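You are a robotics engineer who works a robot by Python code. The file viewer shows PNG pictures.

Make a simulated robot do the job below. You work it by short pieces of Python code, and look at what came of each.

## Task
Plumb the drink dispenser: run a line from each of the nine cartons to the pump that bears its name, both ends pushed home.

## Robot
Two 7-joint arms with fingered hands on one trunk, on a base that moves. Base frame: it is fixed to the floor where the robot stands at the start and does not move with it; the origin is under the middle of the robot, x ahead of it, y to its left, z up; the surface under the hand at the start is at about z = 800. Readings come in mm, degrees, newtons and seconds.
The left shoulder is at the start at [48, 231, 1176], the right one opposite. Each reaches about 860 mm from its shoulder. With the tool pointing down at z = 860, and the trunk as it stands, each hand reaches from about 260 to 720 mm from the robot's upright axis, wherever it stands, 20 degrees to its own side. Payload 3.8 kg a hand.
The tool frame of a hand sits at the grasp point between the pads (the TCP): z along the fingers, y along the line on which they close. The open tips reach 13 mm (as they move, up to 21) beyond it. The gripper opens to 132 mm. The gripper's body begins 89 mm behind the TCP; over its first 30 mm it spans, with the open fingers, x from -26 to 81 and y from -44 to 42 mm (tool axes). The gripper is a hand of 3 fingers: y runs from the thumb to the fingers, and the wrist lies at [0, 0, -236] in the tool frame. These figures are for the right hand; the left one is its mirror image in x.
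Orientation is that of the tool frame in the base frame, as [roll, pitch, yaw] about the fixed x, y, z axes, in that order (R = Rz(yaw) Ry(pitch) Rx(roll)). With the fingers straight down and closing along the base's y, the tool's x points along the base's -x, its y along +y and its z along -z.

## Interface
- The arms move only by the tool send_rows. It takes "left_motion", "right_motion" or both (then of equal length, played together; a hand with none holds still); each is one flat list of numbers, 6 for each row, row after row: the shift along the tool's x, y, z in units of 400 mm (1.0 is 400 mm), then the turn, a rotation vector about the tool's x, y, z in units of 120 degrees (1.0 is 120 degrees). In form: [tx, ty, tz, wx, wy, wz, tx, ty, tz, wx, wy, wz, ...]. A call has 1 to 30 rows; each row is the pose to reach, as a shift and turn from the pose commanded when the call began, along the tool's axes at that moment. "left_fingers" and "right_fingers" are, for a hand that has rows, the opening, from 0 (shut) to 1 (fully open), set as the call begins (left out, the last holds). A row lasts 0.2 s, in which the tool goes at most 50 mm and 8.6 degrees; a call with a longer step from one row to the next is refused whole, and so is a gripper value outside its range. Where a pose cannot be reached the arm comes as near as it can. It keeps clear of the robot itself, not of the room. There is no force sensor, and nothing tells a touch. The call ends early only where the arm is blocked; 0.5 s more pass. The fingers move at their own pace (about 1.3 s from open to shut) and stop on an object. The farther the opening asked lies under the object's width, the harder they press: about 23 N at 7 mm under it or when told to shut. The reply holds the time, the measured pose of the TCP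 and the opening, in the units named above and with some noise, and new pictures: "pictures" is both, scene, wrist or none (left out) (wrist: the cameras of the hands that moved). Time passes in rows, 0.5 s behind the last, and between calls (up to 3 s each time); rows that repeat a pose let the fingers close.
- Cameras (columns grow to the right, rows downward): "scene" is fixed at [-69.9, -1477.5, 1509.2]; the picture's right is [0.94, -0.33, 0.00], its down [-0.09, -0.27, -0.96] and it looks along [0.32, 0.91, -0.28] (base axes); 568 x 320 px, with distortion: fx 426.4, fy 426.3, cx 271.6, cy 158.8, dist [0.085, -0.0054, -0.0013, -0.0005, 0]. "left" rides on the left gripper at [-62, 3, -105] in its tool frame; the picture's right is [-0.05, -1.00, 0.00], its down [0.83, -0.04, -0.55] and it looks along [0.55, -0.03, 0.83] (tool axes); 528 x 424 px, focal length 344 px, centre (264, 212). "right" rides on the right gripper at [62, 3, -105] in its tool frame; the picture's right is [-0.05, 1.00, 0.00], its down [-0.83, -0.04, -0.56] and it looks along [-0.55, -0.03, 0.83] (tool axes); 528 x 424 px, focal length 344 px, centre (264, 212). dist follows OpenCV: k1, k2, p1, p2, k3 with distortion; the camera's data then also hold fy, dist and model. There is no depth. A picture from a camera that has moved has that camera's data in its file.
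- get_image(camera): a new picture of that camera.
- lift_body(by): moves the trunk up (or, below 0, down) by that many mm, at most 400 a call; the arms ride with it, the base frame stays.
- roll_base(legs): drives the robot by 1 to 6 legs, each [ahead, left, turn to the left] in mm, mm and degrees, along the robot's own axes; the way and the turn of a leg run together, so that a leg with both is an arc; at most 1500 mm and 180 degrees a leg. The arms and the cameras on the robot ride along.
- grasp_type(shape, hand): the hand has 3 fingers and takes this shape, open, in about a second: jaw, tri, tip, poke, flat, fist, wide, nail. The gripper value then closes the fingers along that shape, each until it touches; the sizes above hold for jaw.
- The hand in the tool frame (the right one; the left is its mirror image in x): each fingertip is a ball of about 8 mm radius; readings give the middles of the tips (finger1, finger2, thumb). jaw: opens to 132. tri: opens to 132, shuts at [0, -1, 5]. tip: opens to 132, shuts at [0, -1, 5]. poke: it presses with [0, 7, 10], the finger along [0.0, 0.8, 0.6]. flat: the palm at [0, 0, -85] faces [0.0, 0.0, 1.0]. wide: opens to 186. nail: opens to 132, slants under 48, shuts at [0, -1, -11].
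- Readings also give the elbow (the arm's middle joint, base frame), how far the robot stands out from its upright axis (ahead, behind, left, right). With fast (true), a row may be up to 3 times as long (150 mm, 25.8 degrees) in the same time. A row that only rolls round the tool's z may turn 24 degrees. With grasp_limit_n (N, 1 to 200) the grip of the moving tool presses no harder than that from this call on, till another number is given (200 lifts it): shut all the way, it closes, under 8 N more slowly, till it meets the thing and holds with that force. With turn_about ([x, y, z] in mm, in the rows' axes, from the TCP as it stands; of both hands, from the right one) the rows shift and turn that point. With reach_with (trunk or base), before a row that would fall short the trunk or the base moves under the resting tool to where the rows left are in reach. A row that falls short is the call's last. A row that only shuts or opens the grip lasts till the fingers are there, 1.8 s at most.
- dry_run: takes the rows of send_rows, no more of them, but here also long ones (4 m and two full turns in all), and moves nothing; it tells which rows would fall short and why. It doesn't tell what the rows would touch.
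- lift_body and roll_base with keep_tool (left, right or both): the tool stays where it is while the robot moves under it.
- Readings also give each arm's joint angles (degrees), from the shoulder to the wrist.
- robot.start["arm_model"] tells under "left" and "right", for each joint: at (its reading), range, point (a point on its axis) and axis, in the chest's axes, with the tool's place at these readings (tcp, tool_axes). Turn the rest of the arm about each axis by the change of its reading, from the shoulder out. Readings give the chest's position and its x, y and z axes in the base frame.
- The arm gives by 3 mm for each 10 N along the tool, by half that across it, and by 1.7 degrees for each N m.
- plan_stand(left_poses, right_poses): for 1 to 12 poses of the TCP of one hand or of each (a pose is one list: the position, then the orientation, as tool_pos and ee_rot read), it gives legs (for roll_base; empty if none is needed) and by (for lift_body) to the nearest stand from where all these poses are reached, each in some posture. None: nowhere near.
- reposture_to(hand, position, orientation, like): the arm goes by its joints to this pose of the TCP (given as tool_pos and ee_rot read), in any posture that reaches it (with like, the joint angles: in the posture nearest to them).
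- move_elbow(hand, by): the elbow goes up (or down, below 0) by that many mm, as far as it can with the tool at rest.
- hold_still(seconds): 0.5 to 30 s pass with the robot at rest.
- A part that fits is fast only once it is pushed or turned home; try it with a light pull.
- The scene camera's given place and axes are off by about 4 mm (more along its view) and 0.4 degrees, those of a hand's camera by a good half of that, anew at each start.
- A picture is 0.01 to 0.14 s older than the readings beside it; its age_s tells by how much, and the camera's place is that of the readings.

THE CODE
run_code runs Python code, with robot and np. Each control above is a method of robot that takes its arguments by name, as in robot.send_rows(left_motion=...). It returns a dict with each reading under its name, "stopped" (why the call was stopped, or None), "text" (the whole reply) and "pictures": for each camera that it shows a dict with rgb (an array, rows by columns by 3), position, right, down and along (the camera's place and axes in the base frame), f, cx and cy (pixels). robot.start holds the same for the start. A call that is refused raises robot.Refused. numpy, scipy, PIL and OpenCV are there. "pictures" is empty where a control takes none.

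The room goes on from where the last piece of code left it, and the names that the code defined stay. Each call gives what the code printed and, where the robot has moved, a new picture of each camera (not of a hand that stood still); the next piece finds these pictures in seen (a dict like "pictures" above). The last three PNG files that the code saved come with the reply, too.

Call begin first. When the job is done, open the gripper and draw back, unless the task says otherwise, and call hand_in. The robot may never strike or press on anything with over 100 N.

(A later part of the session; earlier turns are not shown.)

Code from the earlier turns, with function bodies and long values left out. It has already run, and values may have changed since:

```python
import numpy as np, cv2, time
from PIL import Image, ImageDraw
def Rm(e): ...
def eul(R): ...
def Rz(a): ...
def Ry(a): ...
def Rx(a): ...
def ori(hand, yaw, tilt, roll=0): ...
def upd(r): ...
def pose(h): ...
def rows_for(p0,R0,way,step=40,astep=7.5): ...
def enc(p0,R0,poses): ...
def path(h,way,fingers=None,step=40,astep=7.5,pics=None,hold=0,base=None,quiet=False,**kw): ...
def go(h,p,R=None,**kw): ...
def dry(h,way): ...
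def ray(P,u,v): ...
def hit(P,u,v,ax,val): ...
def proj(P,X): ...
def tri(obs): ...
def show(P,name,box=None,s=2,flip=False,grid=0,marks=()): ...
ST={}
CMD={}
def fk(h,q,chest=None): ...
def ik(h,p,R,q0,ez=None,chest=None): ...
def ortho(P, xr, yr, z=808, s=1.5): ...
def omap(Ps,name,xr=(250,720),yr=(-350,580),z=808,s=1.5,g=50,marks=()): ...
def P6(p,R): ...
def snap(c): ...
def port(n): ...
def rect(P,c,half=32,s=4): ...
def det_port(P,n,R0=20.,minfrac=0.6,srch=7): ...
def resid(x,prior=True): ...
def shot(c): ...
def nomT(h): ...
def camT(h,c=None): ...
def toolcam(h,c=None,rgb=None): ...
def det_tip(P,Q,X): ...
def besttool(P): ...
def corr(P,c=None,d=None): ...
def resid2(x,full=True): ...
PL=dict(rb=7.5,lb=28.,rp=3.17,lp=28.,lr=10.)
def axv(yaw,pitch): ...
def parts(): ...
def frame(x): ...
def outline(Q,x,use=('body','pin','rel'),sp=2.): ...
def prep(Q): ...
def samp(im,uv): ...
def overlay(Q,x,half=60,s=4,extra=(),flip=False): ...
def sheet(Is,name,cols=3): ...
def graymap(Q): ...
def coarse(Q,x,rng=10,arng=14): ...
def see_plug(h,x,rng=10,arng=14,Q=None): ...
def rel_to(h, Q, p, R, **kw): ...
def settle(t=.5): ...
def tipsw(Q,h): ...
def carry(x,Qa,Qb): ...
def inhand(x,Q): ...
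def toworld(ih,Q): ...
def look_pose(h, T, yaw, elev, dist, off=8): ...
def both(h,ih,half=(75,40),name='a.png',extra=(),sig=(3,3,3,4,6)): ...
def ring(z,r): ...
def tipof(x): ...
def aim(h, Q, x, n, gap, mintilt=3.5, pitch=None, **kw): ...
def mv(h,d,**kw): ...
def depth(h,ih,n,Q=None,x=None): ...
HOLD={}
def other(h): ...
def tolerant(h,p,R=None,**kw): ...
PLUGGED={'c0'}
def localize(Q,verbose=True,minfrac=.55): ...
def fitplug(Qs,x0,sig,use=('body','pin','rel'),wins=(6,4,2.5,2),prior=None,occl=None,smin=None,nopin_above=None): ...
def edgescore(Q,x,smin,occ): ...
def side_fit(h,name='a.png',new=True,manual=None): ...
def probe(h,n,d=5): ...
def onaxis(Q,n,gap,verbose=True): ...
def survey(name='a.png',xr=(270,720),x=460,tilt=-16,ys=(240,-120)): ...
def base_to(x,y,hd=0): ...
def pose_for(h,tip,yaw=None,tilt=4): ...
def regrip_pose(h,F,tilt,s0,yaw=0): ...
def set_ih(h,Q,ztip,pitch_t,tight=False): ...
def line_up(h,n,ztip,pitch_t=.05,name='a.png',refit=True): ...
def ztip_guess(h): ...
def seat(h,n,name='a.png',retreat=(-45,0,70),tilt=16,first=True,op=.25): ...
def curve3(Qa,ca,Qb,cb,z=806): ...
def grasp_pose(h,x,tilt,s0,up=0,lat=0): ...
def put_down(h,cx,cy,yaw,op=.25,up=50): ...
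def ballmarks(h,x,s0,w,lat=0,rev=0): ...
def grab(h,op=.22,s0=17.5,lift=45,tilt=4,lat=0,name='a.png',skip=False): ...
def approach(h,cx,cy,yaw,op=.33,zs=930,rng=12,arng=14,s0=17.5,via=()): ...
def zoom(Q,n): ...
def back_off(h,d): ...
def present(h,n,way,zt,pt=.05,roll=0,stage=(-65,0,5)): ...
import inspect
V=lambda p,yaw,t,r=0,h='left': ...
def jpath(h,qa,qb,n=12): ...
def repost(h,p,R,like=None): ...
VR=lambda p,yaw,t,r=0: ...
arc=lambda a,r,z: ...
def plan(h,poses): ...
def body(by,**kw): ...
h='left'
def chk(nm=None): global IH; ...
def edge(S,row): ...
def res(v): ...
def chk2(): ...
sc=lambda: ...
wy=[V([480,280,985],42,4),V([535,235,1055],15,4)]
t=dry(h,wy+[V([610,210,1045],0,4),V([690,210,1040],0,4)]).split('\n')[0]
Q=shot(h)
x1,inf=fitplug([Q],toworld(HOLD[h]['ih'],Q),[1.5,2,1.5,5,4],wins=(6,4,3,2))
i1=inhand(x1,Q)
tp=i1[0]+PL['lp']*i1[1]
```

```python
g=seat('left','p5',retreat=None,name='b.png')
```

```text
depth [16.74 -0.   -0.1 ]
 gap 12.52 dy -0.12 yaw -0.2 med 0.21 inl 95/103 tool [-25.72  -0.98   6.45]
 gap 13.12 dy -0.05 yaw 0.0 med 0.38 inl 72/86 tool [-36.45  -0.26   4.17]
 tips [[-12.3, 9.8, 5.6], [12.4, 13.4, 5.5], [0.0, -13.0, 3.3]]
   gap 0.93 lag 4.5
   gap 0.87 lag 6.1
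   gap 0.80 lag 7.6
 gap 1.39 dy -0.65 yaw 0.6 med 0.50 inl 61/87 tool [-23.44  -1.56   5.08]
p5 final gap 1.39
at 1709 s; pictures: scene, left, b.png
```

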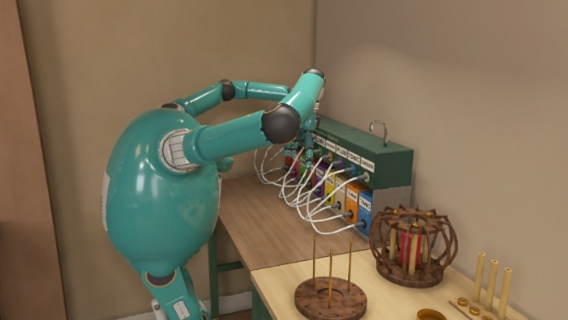

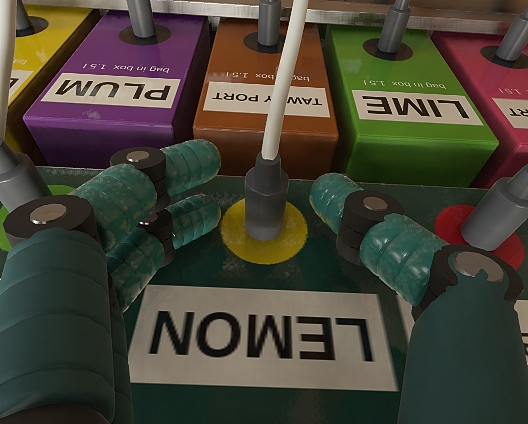

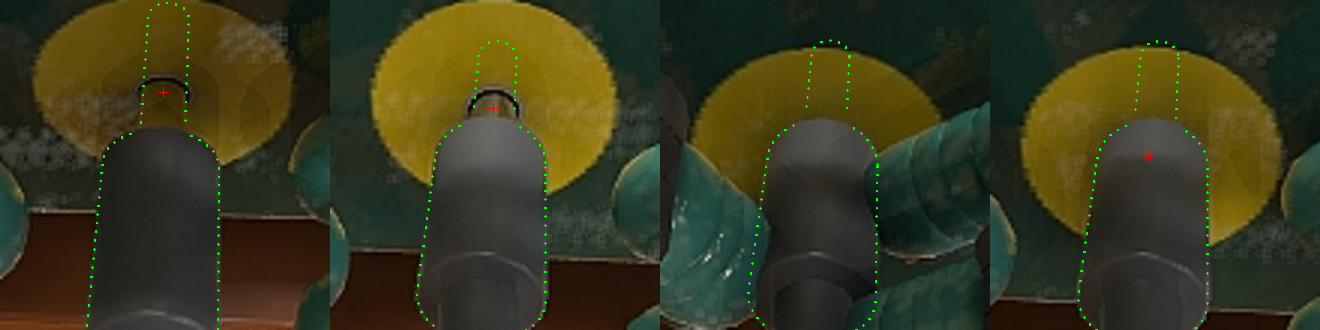

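```python
n='p5';pc=port(n)
Q=localize(shot(h),False,.35);x=onaxis(Q,n,1.2)
p,R=regrip_pose(h,np.r_[x[0],pc[1:]],16,22.5);p[2]+=.7
rel_to(h,Q,p,R,quiet=True);settle();c0=CMD[h][0].copy()
go(h,c0,fingers=0,hold=4,quiet=True)
def meas():
    settle();Q=localize(shot(h),False,.3);x=onaxis(Q,n,1.,False);print('cmd %.1f tool %.1f gap %.2f'%(CMD[h][0][0]-c0[0],Q['tool'][0][0]-pc[0],pc[0]-x[0]),Q['tool'][0][2]-pc[2],ST['left_width']);return overlay(Q,x,55,3,[pc],True)
Is=[meas()]
for d in (5,4,-9,-1.5,-1.5,-1.5):
    mv(h,[d,0,0],step=1.5,quiet=True);Is.append(meas())
sheet(Is,'b.png',4)
```

```text
gap 1.38 dy -0.64 yaw 0.6 med 0.43 inl 60/87 tool [-23.43  -1.55   5.09]
cmd 0.0 tool -25.4 gap 0.54 3.665634504992795 9.8
cmd 5.0 tool -24.9 gap 0.48 3.7724046992466356 9.8
cmd 9.0 tool -24.2 gap 0.11 3.7523743165993437 9.9
cmd 0.0 tool -25.2 gap 0.58 3.7389955731839564 9.8
cmd -1.5 tool -25.5 gap 0.33 3.9009092861558656 9.8
cmd -3.0 tool -25.6 gap 0.46 3.866155714194747 9.8
cmd -4.5 tool -25.8 gap 0.35 4.073538659174801 9.8
at 1720 s; pictures: scene, left, b.png
```

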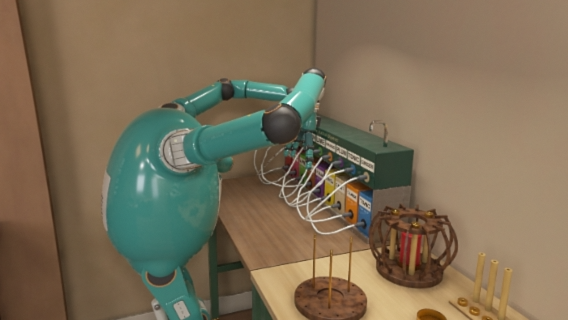

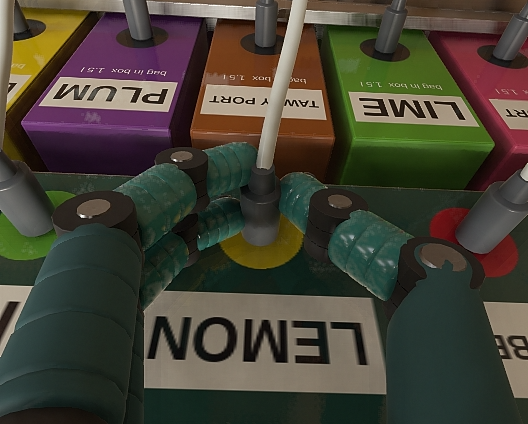

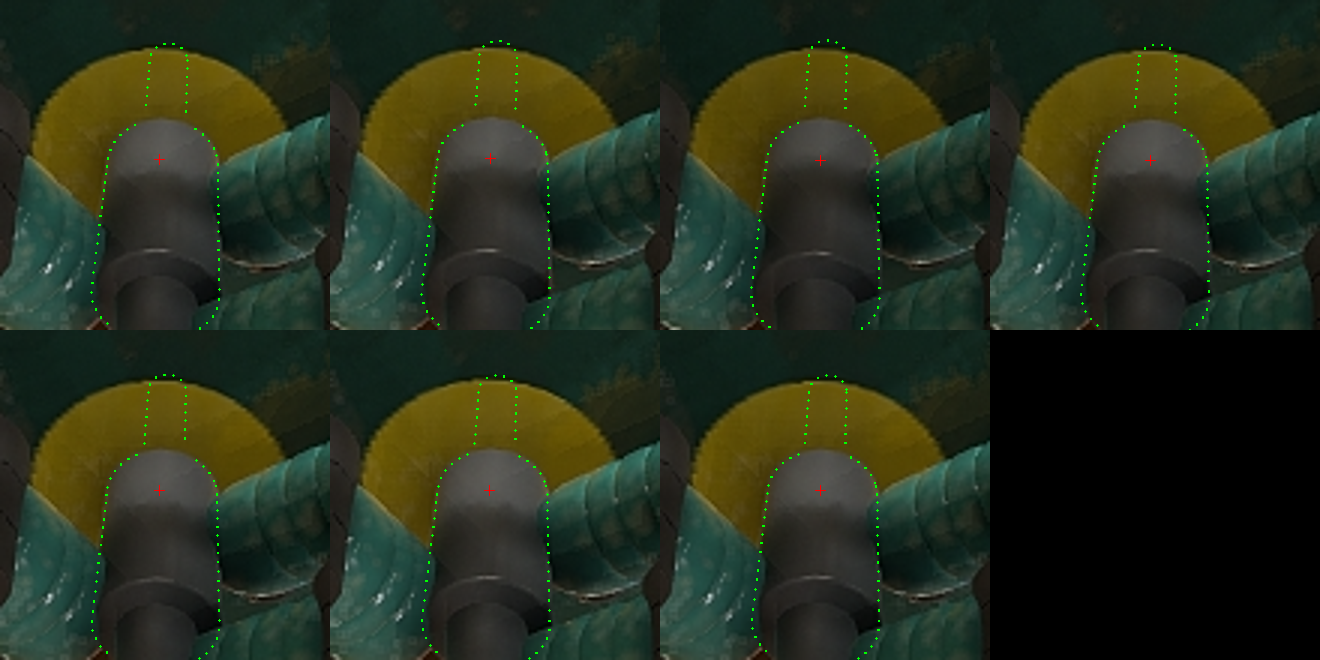

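```python
mv(h,[10.5,0,0],step=1.5,quiet=True);meas();mv(h,[-5,0,0],step=2,quiet=True)
go(h,CMD[h][0],fingers=.25,hold=3,quiet=True);settle()
back_off('left',(-50,0,80))
path(h,[V([540,220,1130],0,0)],step=30,quiet=True,fingers=1)
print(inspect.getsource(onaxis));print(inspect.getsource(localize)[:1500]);print(sorted(PLUGGED))
```

```text
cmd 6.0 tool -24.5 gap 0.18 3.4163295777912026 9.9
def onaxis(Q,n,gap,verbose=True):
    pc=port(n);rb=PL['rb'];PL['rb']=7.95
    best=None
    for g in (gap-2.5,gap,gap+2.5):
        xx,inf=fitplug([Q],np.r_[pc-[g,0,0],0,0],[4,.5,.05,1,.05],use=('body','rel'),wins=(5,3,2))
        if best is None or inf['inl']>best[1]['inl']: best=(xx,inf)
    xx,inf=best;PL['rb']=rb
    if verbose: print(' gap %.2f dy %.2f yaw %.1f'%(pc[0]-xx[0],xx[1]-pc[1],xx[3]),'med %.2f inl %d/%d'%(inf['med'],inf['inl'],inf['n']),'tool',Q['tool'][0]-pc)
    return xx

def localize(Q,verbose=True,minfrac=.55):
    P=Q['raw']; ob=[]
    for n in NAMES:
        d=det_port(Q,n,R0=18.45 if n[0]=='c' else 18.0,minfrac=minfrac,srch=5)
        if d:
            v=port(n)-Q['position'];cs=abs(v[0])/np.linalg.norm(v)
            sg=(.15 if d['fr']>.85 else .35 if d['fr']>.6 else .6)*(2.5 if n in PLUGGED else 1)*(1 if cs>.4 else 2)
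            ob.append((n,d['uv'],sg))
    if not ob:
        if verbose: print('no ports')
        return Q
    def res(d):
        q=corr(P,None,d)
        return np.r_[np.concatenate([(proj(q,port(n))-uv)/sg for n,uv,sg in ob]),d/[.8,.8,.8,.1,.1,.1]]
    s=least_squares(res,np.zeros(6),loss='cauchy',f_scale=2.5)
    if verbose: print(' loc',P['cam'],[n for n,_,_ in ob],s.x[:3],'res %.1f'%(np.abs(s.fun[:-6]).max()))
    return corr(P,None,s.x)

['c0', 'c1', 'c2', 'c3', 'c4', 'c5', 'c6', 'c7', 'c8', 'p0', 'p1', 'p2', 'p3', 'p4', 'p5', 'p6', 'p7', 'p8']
at 1728 s; pictures: scene, left
```

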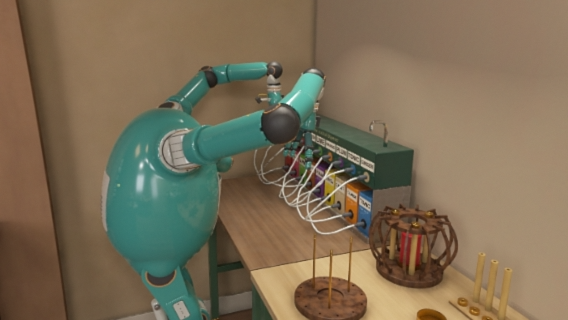

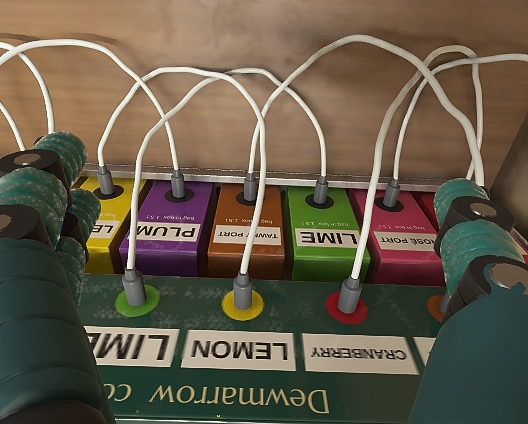

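```python
VIEWS=[]
for hh,ys in (('left',(210,350,440,70)),('right',(-110,-210))):
    if hh=='right':
        path('left',[V([560,150,1190],0,5),V([430,230,1150],0,-10)],step=30,quiet=True)
    for i,y in enumerate(ys):
        T=None
        for xx,t in ((640,4),(620,6),(600,8)):
            T=V([xx,y,1175],0,t,h=hh)
            if dry(hh,[T]).startswith('every row'): break
            T=None
        if T is None: print('skip',hh,y);continue
        path(hh,[T],step=25,quiet=True)
        if i==0: upd(robot.grasp_type(shape='wide',hand=hh))
        settle();Q=localize(shot(hh),False,.35);VIEWS.append((hh,y,Q));print(hh,T[0],ST[hh+'_elbow'],ST['stands out'])
    if hh=='left': pass
Is=[]
for row in 'pc':
    for i in range(9):
        n=row+str(i);hh,y,Q=min(VIEWS,key=lambda v:abs(v[1]-port(n)[1]))
        print(n,end='');x=onaxis(Q,n,.5)
        u,v=proj(Q,port(n)-[14,0,0]);r=36 if row=='p' else 24
        I=Image.fromarray(Q['rgb']).crop((int(u-r),int(v-r),int(u+r),int(v+r))).resize((216,216),Image.BICUBIC).rotate(180);ImageDraw.Draw(I).text((3,3),n,fill=(0,255,255));Is.append(I)
sheet(Is,'a.png',6)
```

```text
left [ 640.  210. 1175.] [356.8, 320.8, 1338.3] [598.0, 280.0, 462.0, 558.0]
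left [ 640.  350. 1175.] [336.5, 356.4, 1325.3] [589.0, 280.0, 531.0, 558.0]
left [ 640.  440. 1175.] [363.4, 327.4, 1314.5] [595.0, 280.0, 621.0, 558.0]
left [ 640.   70. 1175.] [388.9, 243.0, 1342.2] [599.0, 280.0, 384.0, 558.0]
right [ 640. -110. 1175.] [403.5, -295.7, 1324.6] [600.0, 280.0, 567.0, 310.0]
right [ 640. -210. 1175.] [395.9, -379.4, 1323.0] [602.0, 280.0, 567.0, 381.0]
p0 gap 0.82 dy -0.19 yaw 0.1 med 0.61 inl 26/48 tool [-72.67  39.99 144.56]
p1 gap 0.38 dy -0.18 yaw 0.2 med 0.43 inl 40/48 tool [-74.72  50.66 142.32]
p2 gap -0.41 dy -0.01 yaw -0.1 med 0.27 inl 39/47 tool [-74.81 -41.57 142.32]
p3 gap 0.52 dy -0.22 yaw 0.3 med 0.31 inl 35/48 tool [-75.93  43.8  143.58]
p4 gap 0.47 dy -0.11 yaw 0.2 med 0.16 inl 46/47 tool [-76.02 -48.43 143.58]
p5 gap 1.15 dy -0.24 yaw 0.2 med 0.49 inl 39/47 tool [-74.32   0.99 145.03]
p6 gap 0.22 dy -0.25 yaw 0.4 med 0.23 inl 45/48 tool [-75.08  48.09 142.54]
p7 gap 0.24 dy -0.18 yaw 0.2 med 0.22 inl 47/47 tool [-75.16 -44.14 142.54]
p8 gap 1.05 dy -0.21 yaw 0.1 med 0.36 inl 45/47 tool [-74.56 -46.82 143.78]
c0 gap -3.88 dy 0.12 yaw -0.1 med 0.64 inl 17/33 tool [-72.67  39.99 323.11]
c1 gap -3.56 dy -0.11 yaw 0.1 med 0.34 inl 25/34 tool [-74.72  50.66 320.86]
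c2 gap 3.93 dy 0.10 yaw -0.1 med 0.89 inl 11/34 tool [-74.81 -41.57 320.86]
c3 gap -4.29 dy -0.13 yaw 0.2 med 0.35 inl 26/33 tool [-75.93  43.8  322.13]
c4 gap -0.99 dy -0.05 yaw -0.0 med 0.75 inl 17/34 tool [-76.02 -48.43 322.13]
c5 gap -1.06 dy -0.13 yaw 0.1 med 0.48 inl 22/34 tool [-74.32   0.99 323.58]
c6 gap -0.58 dy -0.27 yaw 0.3 med 0.43 inl 23/34 tool [-75.08  48.09 321.09]
c7 gap -1.05 dy -0.04 yaw 0.0 med 0.40 inl 28/34 tool [-75.16 -44.14 321.09]
c8 gap -0.06 dy -0.43 yaw 0.5 med 0.54 inl 21/34 tool [-74.56 -46.82 322.32]
at 1747 s; pictures: scene, right, left, a.png
```

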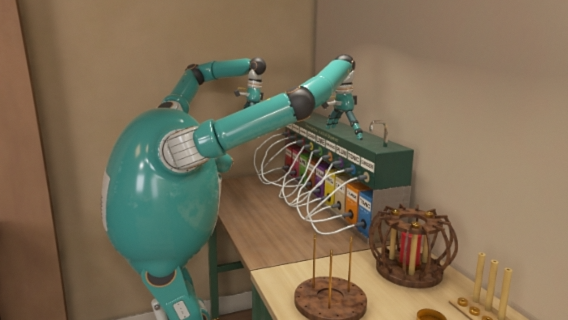

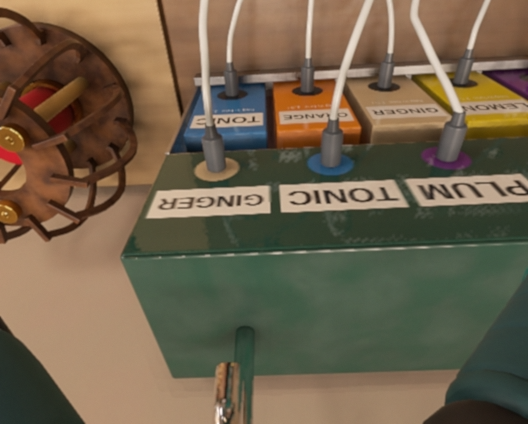

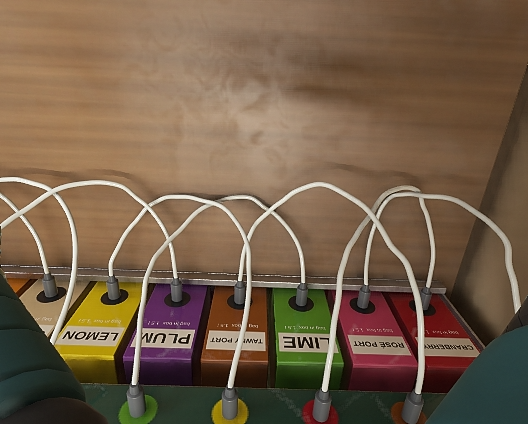

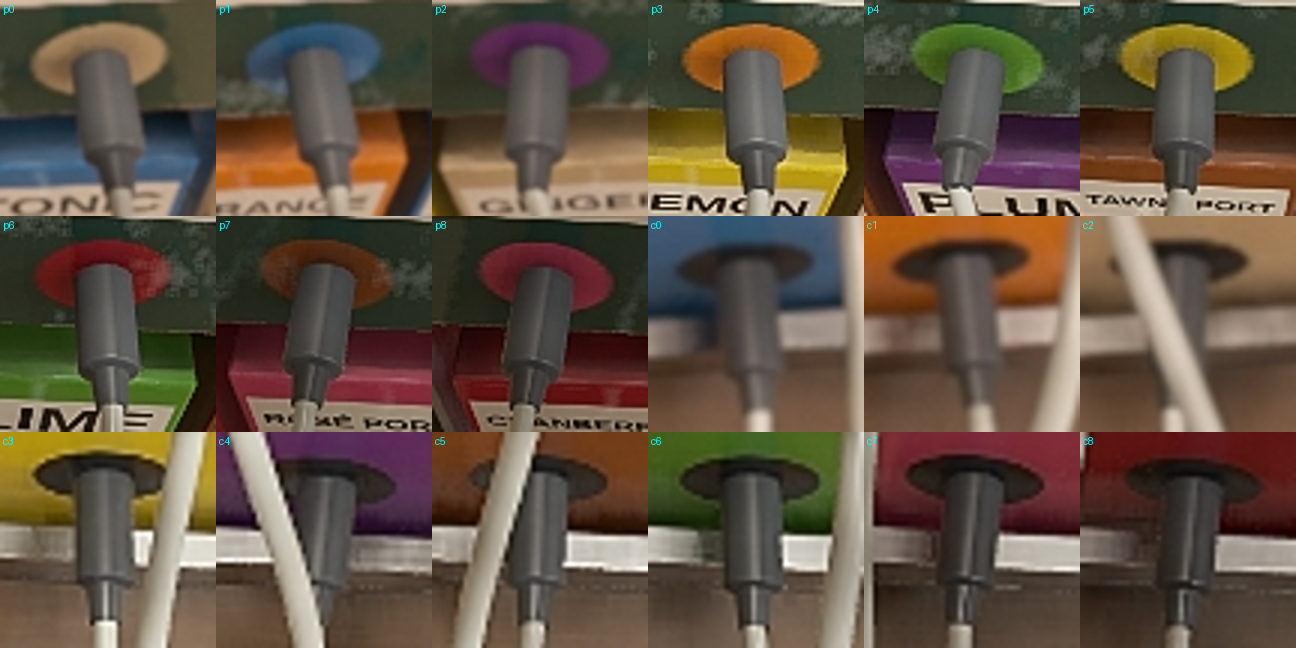

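```python
Is=[]
for n in ('c0','c1','c2','c3','c4','c5'):
    for hh,y,Q in sorted(VIEWS,key=lambda v:abs(v[1]-port(n)[1]))[1:2]:
        u,v=proj(Q,port(n)-[14,0,0]);r=24
        I=Image.fromarray(Q['rgb']).crop((int(u-r),int(v-r),int(u+r),int(v+r))).resize((216,216),Image.BICUBIC).rotate(180);ImageDraw.Draw(I).text((3,3),n,fill=(0,255,255));Is.append(I)
sheet(Is,'a.png',6)
path('right',[VR([520,-170,1190],0,5),VR([450,-110,1180],0,2)],step=30,quiet=True)
path('left',[V([450,290,1180],0,2)],step=30,quiet=True);settle()
A=shot('left');B=shot('right');sheet([Image.fromarray(q['rgb']).rotate(180).resize((792,636),Image.BICUBIC) for q in (A,B)],'b.png')
for hh in('left','right'): upd(robot.grasp_type(shape='jaw',hand=hh))
go('left',[440,190,1130],ori('left',0,-5),fingers=1,quiet=True);go('right',[440,-200,1130],ori('right',0,-5),fingers=1,quiet=True)
base_to(0,-68);settle(2)
S4=snap('scene');show(S4,'c.png',(190,90,510,320),4);print(ST['left_width'],ST['right_width'],ST['left_tool_pos'],ST['right_tool_pos'])
```

```text
base [-7.6, -70.0, 0.2] None [436.0, 280.0, 556.0, 467.0]
131.8 132.1 [354.4, 189.3, 1131.6] [353.7, -199.1, 1131.8]
at 1760 s; pictures: scene, right, left, a.png, b.png, c.png
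```

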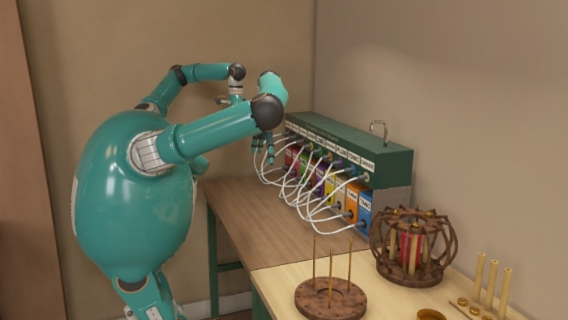

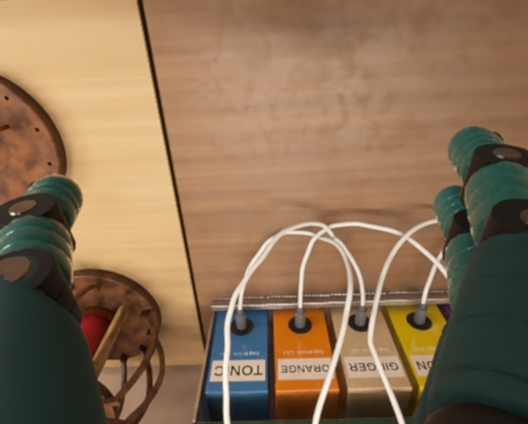

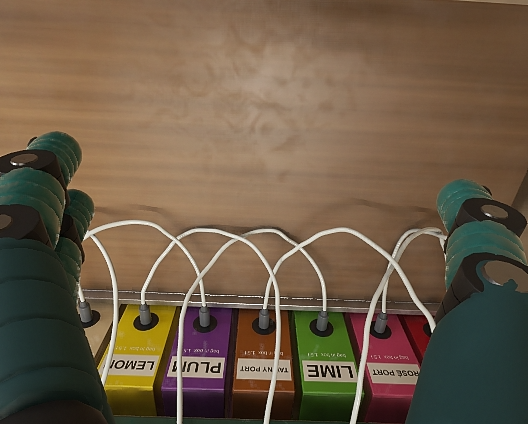

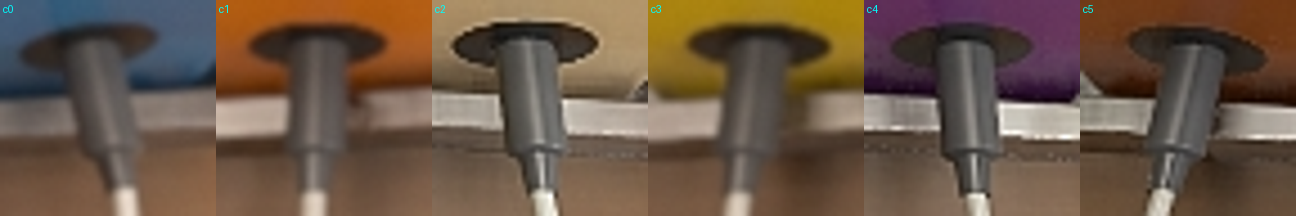

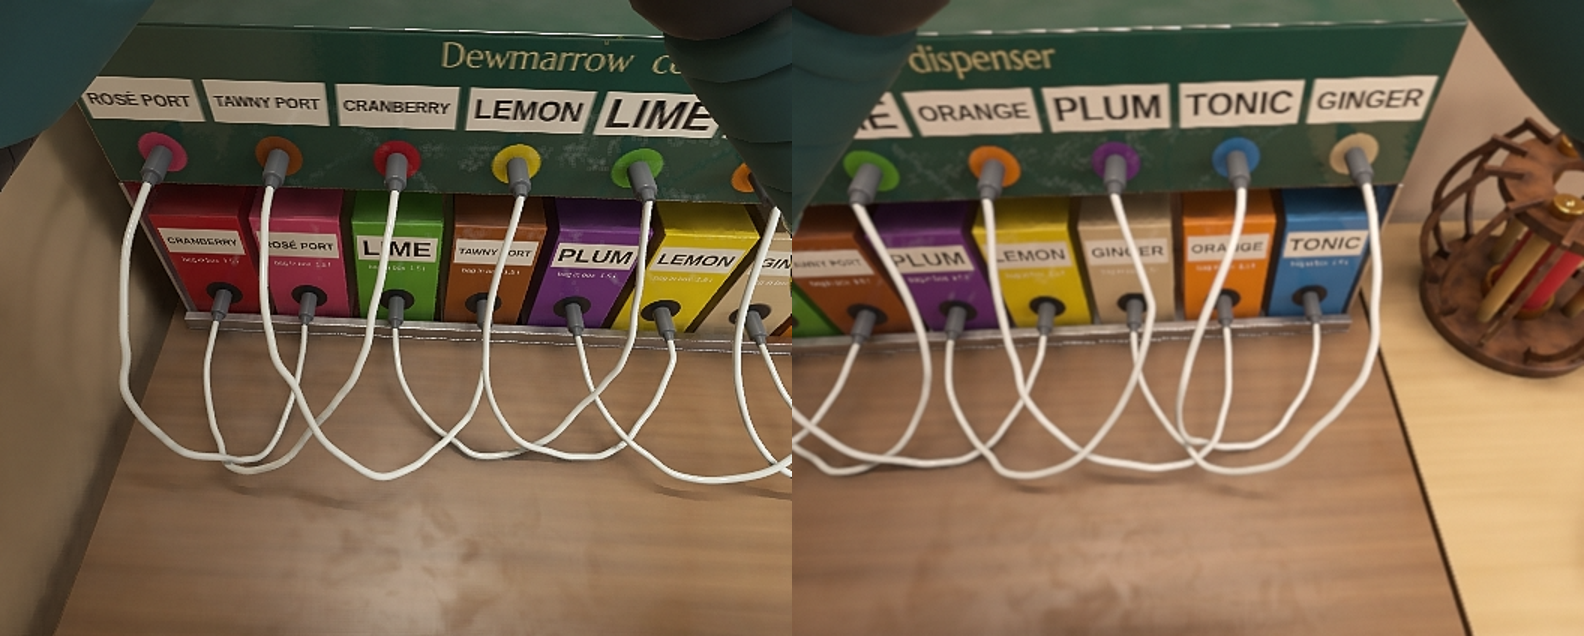

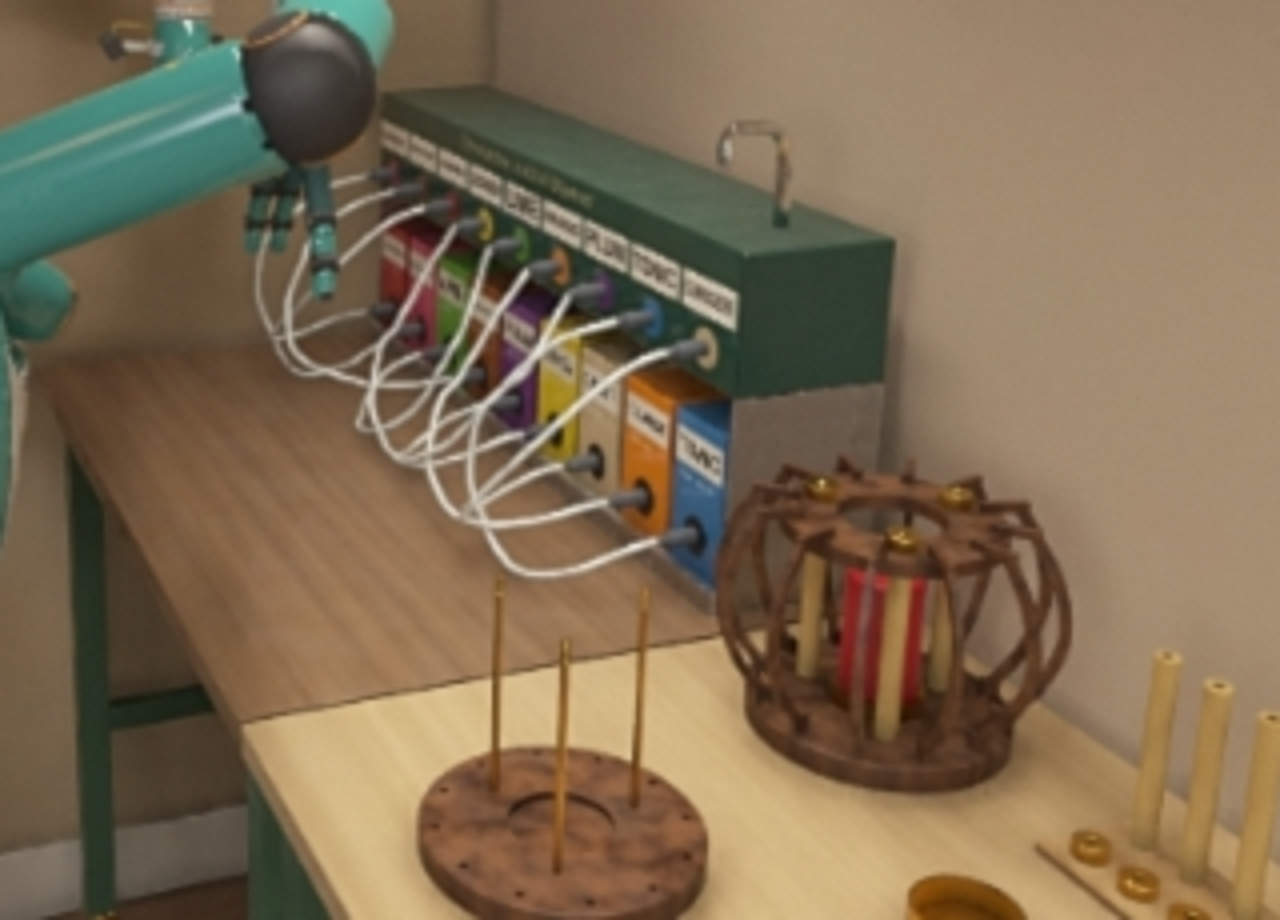

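Request:
hand_in()

```text
Handed in.
```

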